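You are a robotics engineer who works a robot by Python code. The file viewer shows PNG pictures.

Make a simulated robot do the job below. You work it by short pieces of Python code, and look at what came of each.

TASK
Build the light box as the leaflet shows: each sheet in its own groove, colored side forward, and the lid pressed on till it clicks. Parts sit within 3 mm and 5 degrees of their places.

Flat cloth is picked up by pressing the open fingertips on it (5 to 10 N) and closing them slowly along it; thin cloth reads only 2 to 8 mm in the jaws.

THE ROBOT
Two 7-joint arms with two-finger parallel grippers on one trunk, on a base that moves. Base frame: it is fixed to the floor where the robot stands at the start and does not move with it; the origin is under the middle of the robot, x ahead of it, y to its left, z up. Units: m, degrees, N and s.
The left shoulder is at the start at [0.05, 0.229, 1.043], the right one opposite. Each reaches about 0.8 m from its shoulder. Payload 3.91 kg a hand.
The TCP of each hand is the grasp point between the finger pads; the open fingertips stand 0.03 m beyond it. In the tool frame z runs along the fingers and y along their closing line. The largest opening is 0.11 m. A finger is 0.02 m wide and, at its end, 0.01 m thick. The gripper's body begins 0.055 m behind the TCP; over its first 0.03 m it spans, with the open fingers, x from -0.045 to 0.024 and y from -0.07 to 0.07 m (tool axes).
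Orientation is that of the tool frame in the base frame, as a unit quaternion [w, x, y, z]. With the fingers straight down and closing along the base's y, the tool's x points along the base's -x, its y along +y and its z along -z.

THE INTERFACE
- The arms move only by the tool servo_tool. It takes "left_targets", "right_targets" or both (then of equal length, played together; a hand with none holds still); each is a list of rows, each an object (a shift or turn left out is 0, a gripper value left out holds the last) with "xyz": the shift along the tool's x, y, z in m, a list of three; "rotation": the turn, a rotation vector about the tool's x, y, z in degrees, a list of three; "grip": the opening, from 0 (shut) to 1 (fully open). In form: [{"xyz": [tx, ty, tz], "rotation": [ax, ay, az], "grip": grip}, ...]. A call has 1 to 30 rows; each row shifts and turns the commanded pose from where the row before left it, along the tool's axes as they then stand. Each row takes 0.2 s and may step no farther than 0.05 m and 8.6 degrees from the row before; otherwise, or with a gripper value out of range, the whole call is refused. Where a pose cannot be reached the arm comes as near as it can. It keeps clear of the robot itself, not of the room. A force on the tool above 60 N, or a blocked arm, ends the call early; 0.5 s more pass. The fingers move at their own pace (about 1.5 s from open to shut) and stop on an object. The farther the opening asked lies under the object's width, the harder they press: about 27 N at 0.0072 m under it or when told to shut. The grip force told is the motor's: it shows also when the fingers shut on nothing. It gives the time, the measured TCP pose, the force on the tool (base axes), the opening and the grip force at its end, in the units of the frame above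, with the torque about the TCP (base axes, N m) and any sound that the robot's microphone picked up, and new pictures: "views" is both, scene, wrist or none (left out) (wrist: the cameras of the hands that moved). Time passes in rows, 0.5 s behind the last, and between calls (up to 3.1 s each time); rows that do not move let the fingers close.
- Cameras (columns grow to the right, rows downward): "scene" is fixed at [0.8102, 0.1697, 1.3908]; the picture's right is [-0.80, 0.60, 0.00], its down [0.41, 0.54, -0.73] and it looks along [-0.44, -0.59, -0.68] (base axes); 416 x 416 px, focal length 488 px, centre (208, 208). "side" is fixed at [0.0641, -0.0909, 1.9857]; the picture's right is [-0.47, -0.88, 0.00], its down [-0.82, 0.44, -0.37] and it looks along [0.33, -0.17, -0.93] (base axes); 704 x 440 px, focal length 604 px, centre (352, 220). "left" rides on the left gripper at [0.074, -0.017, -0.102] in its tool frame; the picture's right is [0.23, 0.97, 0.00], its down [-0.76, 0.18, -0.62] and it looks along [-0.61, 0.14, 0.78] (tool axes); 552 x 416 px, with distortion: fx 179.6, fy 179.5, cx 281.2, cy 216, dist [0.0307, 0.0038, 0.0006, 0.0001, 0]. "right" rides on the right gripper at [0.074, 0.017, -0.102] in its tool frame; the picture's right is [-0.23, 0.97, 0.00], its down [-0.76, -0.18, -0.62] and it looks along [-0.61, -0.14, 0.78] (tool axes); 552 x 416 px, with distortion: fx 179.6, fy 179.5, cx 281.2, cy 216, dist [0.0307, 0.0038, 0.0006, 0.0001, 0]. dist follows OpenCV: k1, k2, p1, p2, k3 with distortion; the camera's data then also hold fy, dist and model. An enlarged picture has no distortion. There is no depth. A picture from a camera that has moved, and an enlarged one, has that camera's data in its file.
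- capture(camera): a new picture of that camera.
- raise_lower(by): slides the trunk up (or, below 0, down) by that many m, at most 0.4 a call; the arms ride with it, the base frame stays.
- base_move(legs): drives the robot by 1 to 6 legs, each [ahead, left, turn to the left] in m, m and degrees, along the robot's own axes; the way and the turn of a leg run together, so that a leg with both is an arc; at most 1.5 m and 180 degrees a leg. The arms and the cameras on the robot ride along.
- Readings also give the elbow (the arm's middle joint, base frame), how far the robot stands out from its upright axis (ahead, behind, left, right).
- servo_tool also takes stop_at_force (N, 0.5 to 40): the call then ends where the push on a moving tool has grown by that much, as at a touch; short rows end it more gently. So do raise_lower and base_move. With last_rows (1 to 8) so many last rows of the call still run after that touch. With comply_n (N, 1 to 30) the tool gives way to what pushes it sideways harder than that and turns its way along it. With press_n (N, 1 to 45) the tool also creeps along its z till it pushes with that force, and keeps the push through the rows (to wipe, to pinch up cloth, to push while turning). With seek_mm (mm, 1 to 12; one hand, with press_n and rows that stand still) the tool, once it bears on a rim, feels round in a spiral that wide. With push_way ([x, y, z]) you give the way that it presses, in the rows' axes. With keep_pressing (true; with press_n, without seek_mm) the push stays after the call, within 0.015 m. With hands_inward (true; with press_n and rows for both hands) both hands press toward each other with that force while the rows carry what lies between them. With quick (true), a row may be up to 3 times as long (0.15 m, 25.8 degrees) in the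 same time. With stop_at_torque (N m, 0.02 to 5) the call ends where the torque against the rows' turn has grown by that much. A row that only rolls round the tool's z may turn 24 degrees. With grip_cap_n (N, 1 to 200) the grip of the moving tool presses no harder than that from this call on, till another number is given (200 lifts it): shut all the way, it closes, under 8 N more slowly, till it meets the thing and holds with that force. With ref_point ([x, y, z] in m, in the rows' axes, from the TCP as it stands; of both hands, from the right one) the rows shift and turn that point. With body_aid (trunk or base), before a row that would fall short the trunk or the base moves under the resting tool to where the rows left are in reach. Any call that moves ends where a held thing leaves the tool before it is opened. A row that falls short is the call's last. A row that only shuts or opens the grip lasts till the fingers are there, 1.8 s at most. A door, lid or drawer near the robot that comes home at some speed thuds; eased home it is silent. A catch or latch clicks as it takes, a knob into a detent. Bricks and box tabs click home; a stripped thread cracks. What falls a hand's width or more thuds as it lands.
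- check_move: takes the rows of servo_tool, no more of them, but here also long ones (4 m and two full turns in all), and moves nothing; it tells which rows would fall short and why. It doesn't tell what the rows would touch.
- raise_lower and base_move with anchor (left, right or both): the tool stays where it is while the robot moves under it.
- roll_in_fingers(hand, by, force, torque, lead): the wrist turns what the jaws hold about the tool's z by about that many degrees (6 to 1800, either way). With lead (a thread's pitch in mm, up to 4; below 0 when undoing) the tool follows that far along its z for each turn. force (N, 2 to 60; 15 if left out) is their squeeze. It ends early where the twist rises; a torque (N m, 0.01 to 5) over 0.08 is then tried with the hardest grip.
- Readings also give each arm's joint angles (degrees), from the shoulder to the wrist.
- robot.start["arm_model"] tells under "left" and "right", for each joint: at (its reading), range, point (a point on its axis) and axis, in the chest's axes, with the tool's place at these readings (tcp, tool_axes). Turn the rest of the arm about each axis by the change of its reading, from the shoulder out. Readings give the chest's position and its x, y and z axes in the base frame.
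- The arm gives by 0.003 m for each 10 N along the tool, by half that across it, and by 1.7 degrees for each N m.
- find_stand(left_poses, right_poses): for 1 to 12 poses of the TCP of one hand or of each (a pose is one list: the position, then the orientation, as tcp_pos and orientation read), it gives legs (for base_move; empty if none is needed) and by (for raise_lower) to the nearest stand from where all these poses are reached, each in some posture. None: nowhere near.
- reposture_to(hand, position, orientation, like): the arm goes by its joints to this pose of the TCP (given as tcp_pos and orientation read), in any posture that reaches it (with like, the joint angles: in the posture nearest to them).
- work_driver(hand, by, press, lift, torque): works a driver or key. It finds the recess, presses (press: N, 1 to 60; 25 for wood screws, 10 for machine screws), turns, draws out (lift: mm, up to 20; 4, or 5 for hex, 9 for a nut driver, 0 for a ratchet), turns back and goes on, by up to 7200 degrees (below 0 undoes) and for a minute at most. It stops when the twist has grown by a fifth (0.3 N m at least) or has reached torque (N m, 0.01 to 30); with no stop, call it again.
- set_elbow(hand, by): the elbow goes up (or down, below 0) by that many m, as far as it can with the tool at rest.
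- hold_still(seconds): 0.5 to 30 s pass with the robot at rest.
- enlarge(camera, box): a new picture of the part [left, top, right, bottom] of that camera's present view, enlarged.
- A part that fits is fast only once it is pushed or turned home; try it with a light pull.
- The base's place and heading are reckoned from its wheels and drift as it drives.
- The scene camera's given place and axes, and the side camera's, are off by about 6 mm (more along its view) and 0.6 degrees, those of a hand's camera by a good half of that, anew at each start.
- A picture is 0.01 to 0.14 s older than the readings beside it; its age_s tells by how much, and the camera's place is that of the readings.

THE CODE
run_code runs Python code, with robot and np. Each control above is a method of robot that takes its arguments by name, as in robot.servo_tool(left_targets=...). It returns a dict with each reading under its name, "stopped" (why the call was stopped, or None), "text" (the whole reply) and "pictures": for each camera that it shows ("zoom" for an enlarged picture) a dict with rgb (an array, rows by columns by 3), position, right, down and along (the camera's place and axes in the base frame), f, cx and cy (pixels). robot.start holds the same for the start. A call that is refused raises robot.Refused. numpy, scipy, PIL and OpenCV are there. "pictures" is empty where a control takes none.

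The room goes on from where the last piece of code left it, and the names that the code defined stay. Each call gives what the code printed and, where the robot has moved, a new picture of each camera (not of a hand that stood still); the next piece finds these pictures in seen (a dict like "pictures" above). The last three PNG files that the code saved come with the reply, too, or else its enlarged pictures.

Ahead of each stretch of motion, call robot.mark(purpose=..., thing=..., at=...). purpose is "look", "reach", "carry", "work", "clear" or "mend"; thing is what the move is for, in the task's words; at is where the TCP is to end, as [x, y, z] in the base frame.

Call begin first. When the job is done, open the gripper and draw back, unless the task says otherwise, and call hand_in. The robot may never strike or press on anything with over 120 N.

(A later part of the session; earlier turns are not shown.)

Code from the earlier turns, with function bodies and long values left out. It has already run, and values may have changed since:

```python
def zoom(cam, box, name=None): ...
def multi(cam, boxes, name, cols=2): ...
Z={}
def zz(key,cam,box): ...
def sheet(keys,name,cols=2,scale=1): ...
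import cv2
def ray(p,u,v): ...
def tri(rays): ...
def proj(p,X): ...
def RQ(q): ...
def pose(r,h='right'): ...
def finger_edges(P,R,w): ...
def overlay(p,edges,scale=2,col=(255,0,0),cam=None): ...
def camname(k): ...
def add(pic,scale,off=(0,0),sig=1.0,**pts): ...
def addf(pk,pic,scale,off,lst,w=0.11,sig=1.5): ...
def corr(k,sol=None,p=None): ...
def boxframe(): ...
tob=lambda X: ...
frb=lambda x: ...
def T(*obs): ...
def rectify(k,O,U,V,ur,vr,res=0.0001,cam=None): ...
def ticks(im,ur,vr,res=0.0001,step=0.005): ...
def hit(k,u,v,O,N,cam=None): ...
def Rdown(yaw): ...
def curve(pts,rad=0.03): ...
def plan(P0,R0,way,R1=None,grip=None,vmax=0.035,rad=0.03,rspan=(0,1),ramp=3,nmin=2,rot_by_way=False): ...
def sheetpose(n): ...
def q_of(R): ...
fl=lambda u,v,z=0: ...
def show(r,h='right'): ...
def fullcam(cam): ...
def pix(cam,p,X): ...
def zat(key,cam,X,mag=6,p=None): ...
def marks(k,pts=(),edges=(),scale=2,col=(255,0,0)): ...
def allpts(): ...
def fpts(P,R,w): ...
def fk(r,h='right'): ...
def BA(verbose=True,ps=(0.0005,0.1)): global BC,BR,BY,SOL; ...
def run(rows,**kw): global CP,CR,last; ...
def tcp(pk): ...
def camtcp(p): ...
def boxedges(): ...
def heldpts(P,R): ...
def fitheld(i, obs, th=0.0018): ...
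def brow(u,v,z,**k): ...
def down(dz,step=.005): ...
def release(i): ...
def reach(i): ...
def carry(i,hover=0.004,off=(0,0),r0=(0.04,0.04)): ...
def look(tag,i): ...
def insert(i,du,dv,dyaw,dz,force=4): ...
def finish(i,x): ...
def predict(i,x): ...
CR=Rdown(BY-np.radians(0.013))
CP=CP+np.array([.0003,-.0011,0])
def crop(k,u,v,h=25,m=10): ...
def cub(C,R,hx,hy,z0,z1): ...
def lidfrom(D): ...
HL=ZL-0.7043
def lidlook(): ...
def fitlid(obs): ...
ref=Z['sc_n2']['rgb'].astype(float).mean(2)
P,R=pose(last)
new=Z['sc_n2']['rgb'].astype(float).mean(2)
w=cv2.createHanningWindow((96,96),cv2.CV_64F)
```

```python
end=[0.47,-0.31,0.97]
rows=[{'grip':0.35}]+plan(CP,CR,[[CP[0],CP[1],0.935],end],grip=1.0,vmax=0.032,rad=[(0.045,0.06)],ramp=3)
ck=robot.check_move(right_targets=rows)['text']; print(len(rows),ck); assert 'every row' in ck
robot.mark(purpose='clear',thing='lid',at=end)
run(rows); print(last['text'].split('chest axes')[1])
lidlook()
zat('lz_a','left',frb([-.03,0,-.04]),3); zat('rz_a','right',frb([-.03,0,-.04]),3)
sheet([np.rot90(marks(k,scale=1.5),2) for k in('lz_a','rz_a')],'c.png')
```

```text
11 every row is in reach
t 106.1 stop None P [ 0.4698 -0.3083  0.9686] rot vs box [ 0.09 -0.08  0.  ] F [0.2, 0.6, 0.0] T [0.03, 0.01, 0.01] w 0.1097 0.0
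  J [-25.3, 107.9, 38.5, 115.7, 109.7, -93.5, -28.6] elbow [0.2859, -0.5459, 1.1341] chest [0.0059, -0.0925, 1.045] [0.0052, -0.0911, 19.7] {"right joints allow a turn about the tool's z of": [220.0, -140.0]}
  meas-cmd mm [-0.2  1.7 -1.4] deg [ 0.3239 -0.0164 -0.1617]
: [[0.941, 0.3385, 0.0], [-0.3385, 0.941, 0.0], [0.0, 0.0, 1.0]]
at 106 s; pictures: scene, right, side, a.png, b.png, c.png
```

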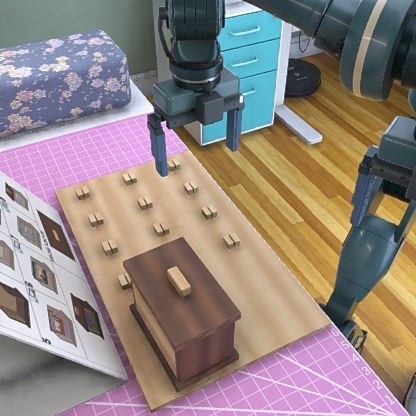

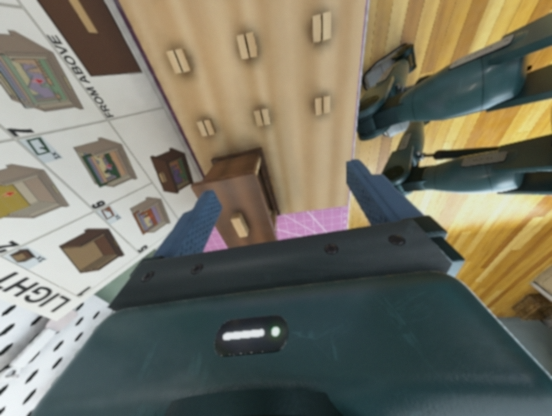

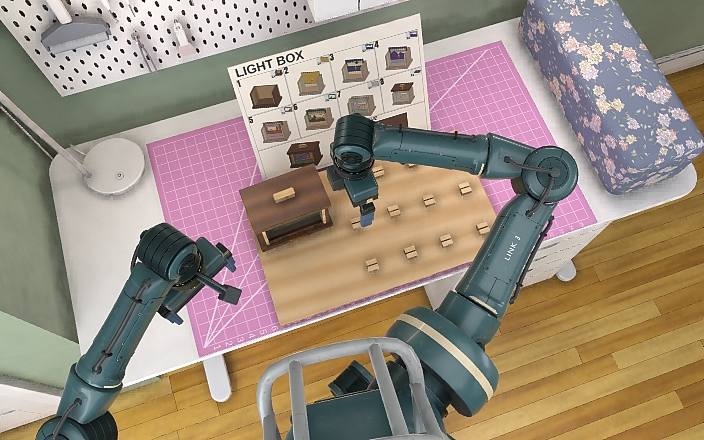

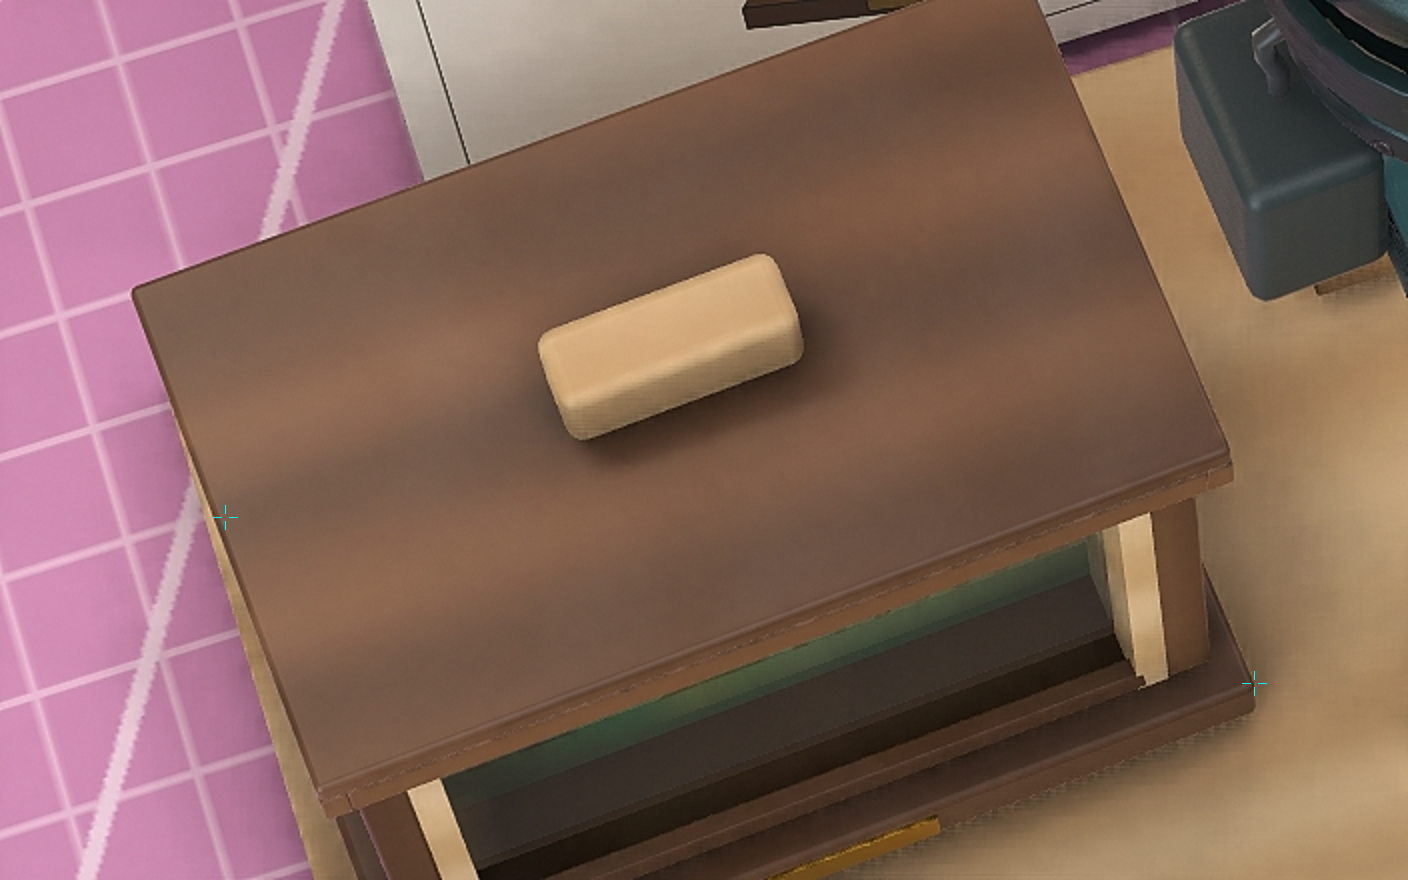

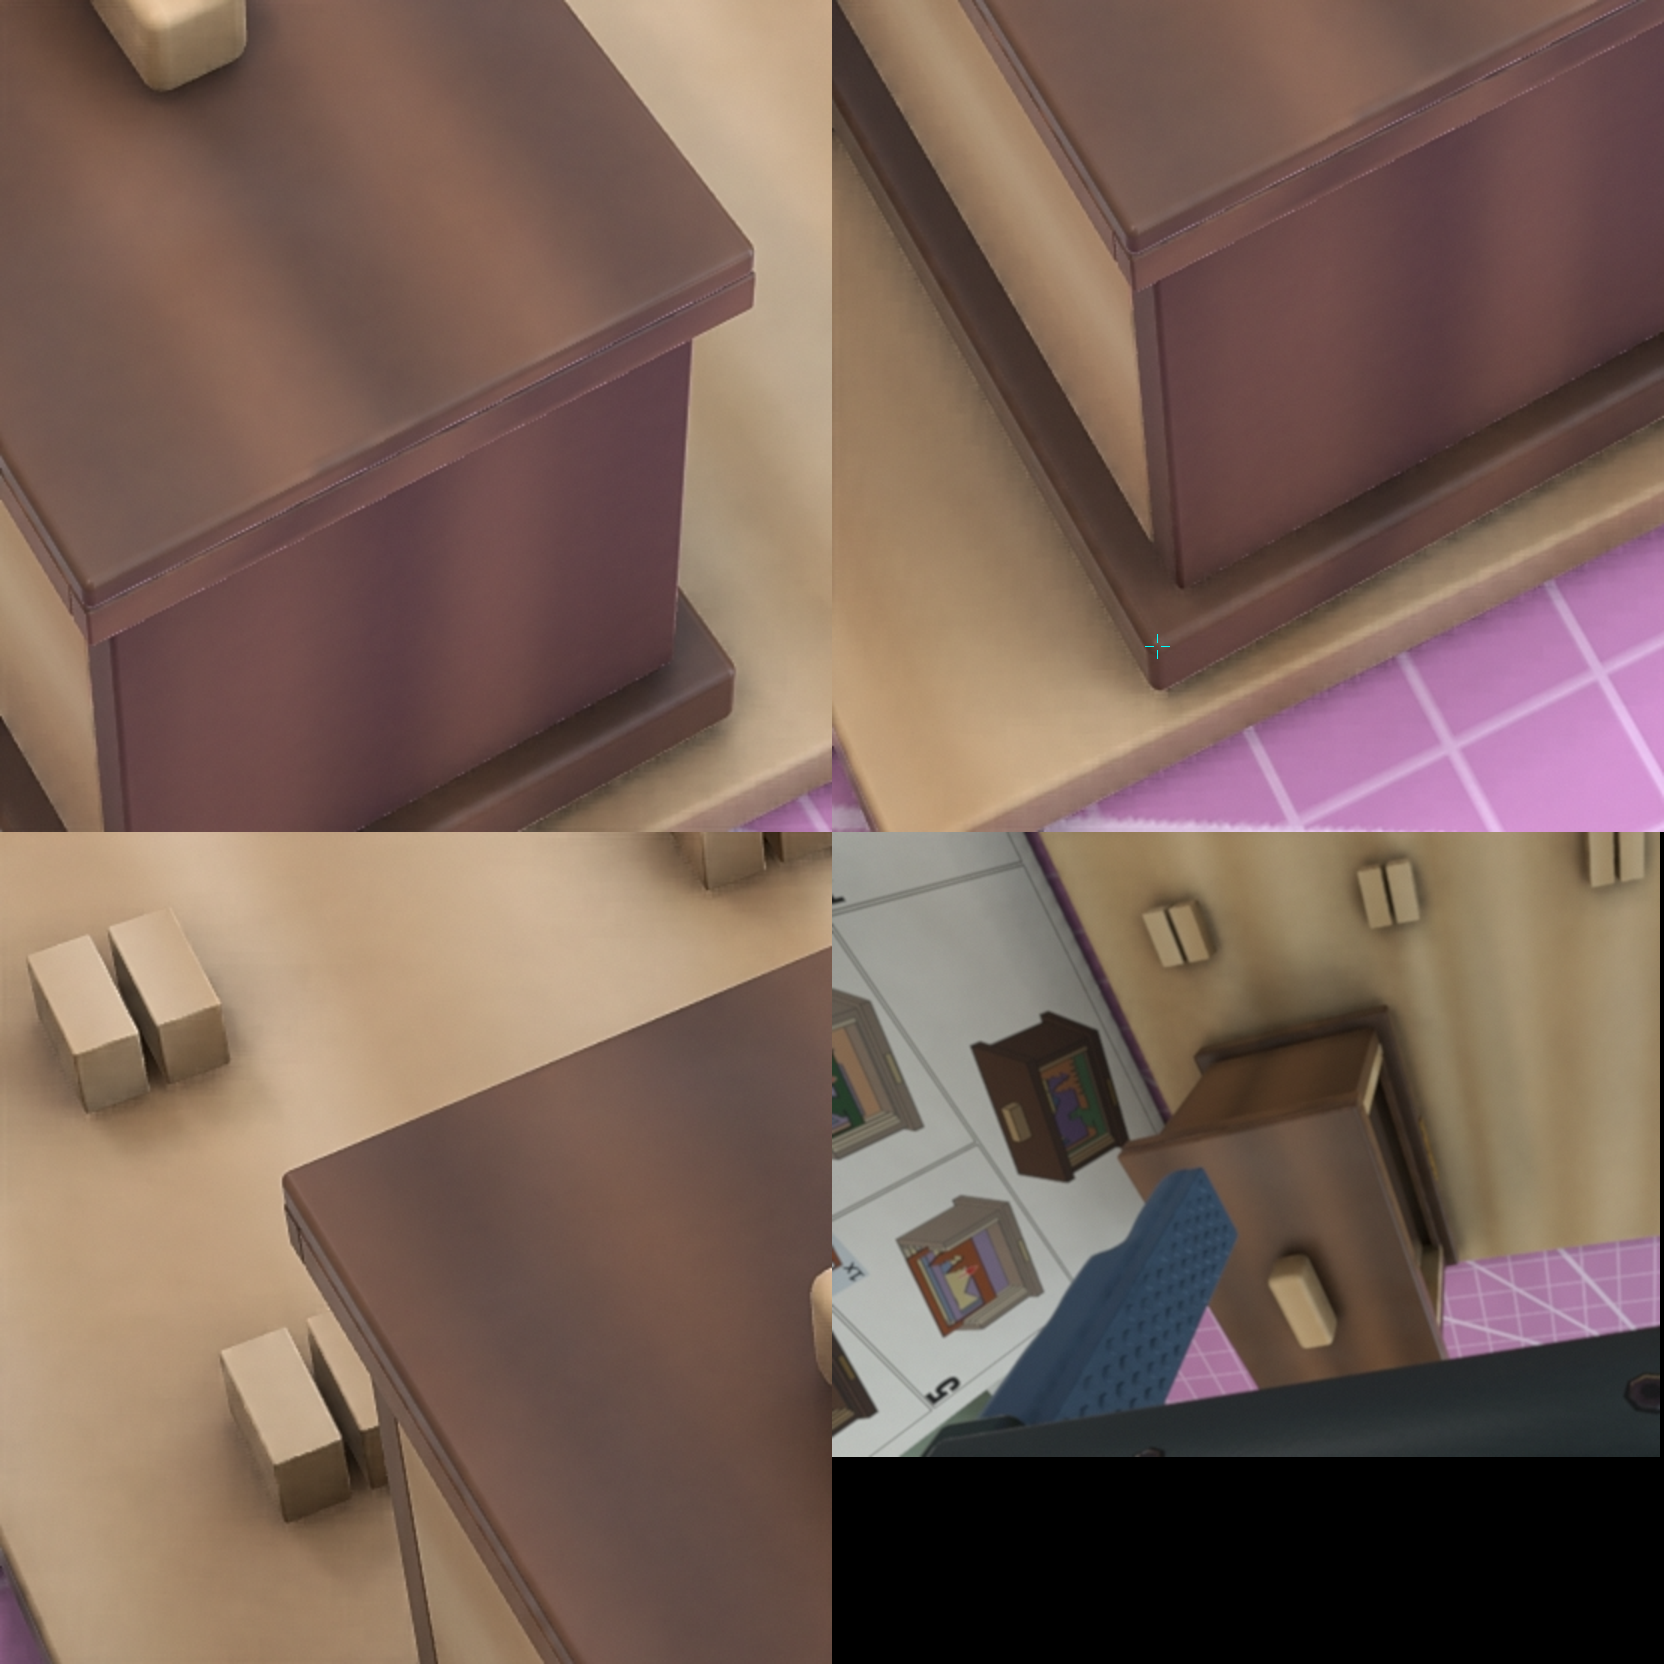

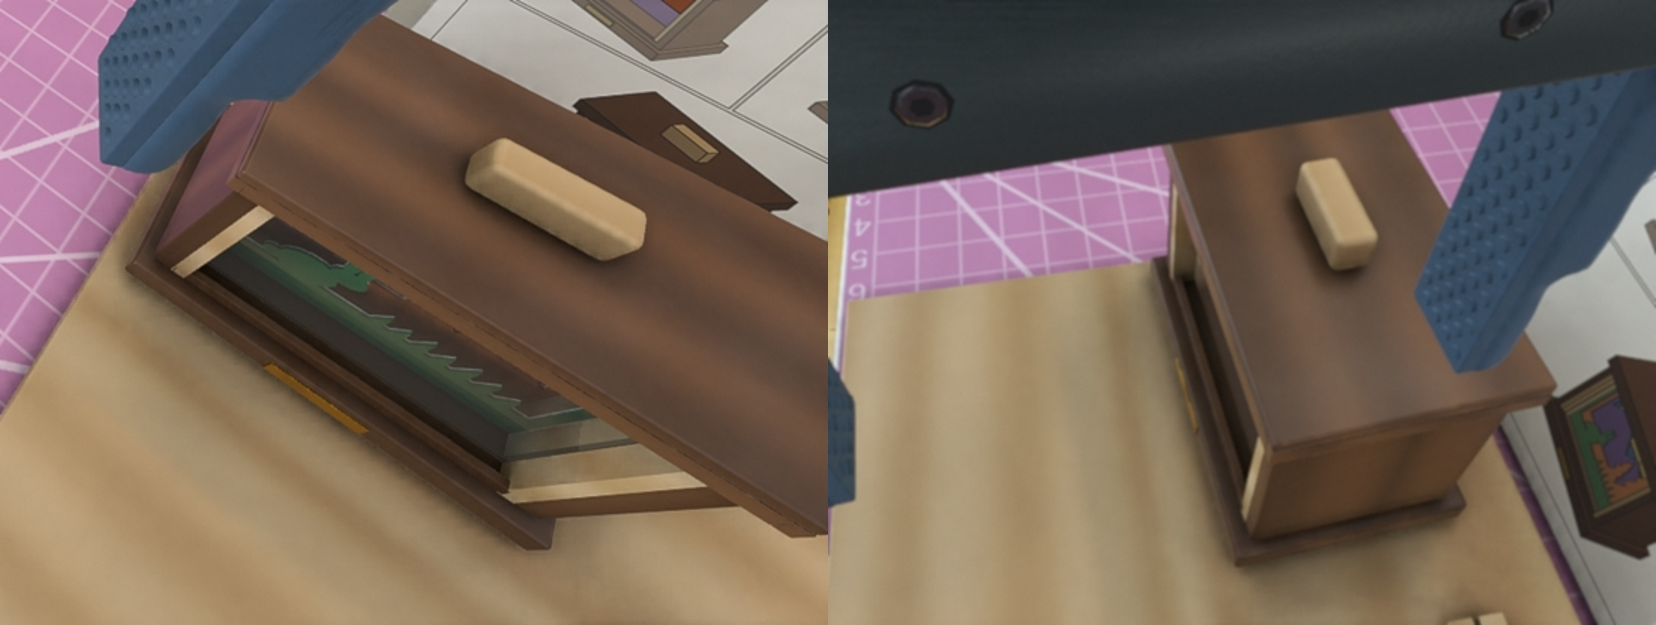

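Request:
hand_in()

```text
Handed in.
```

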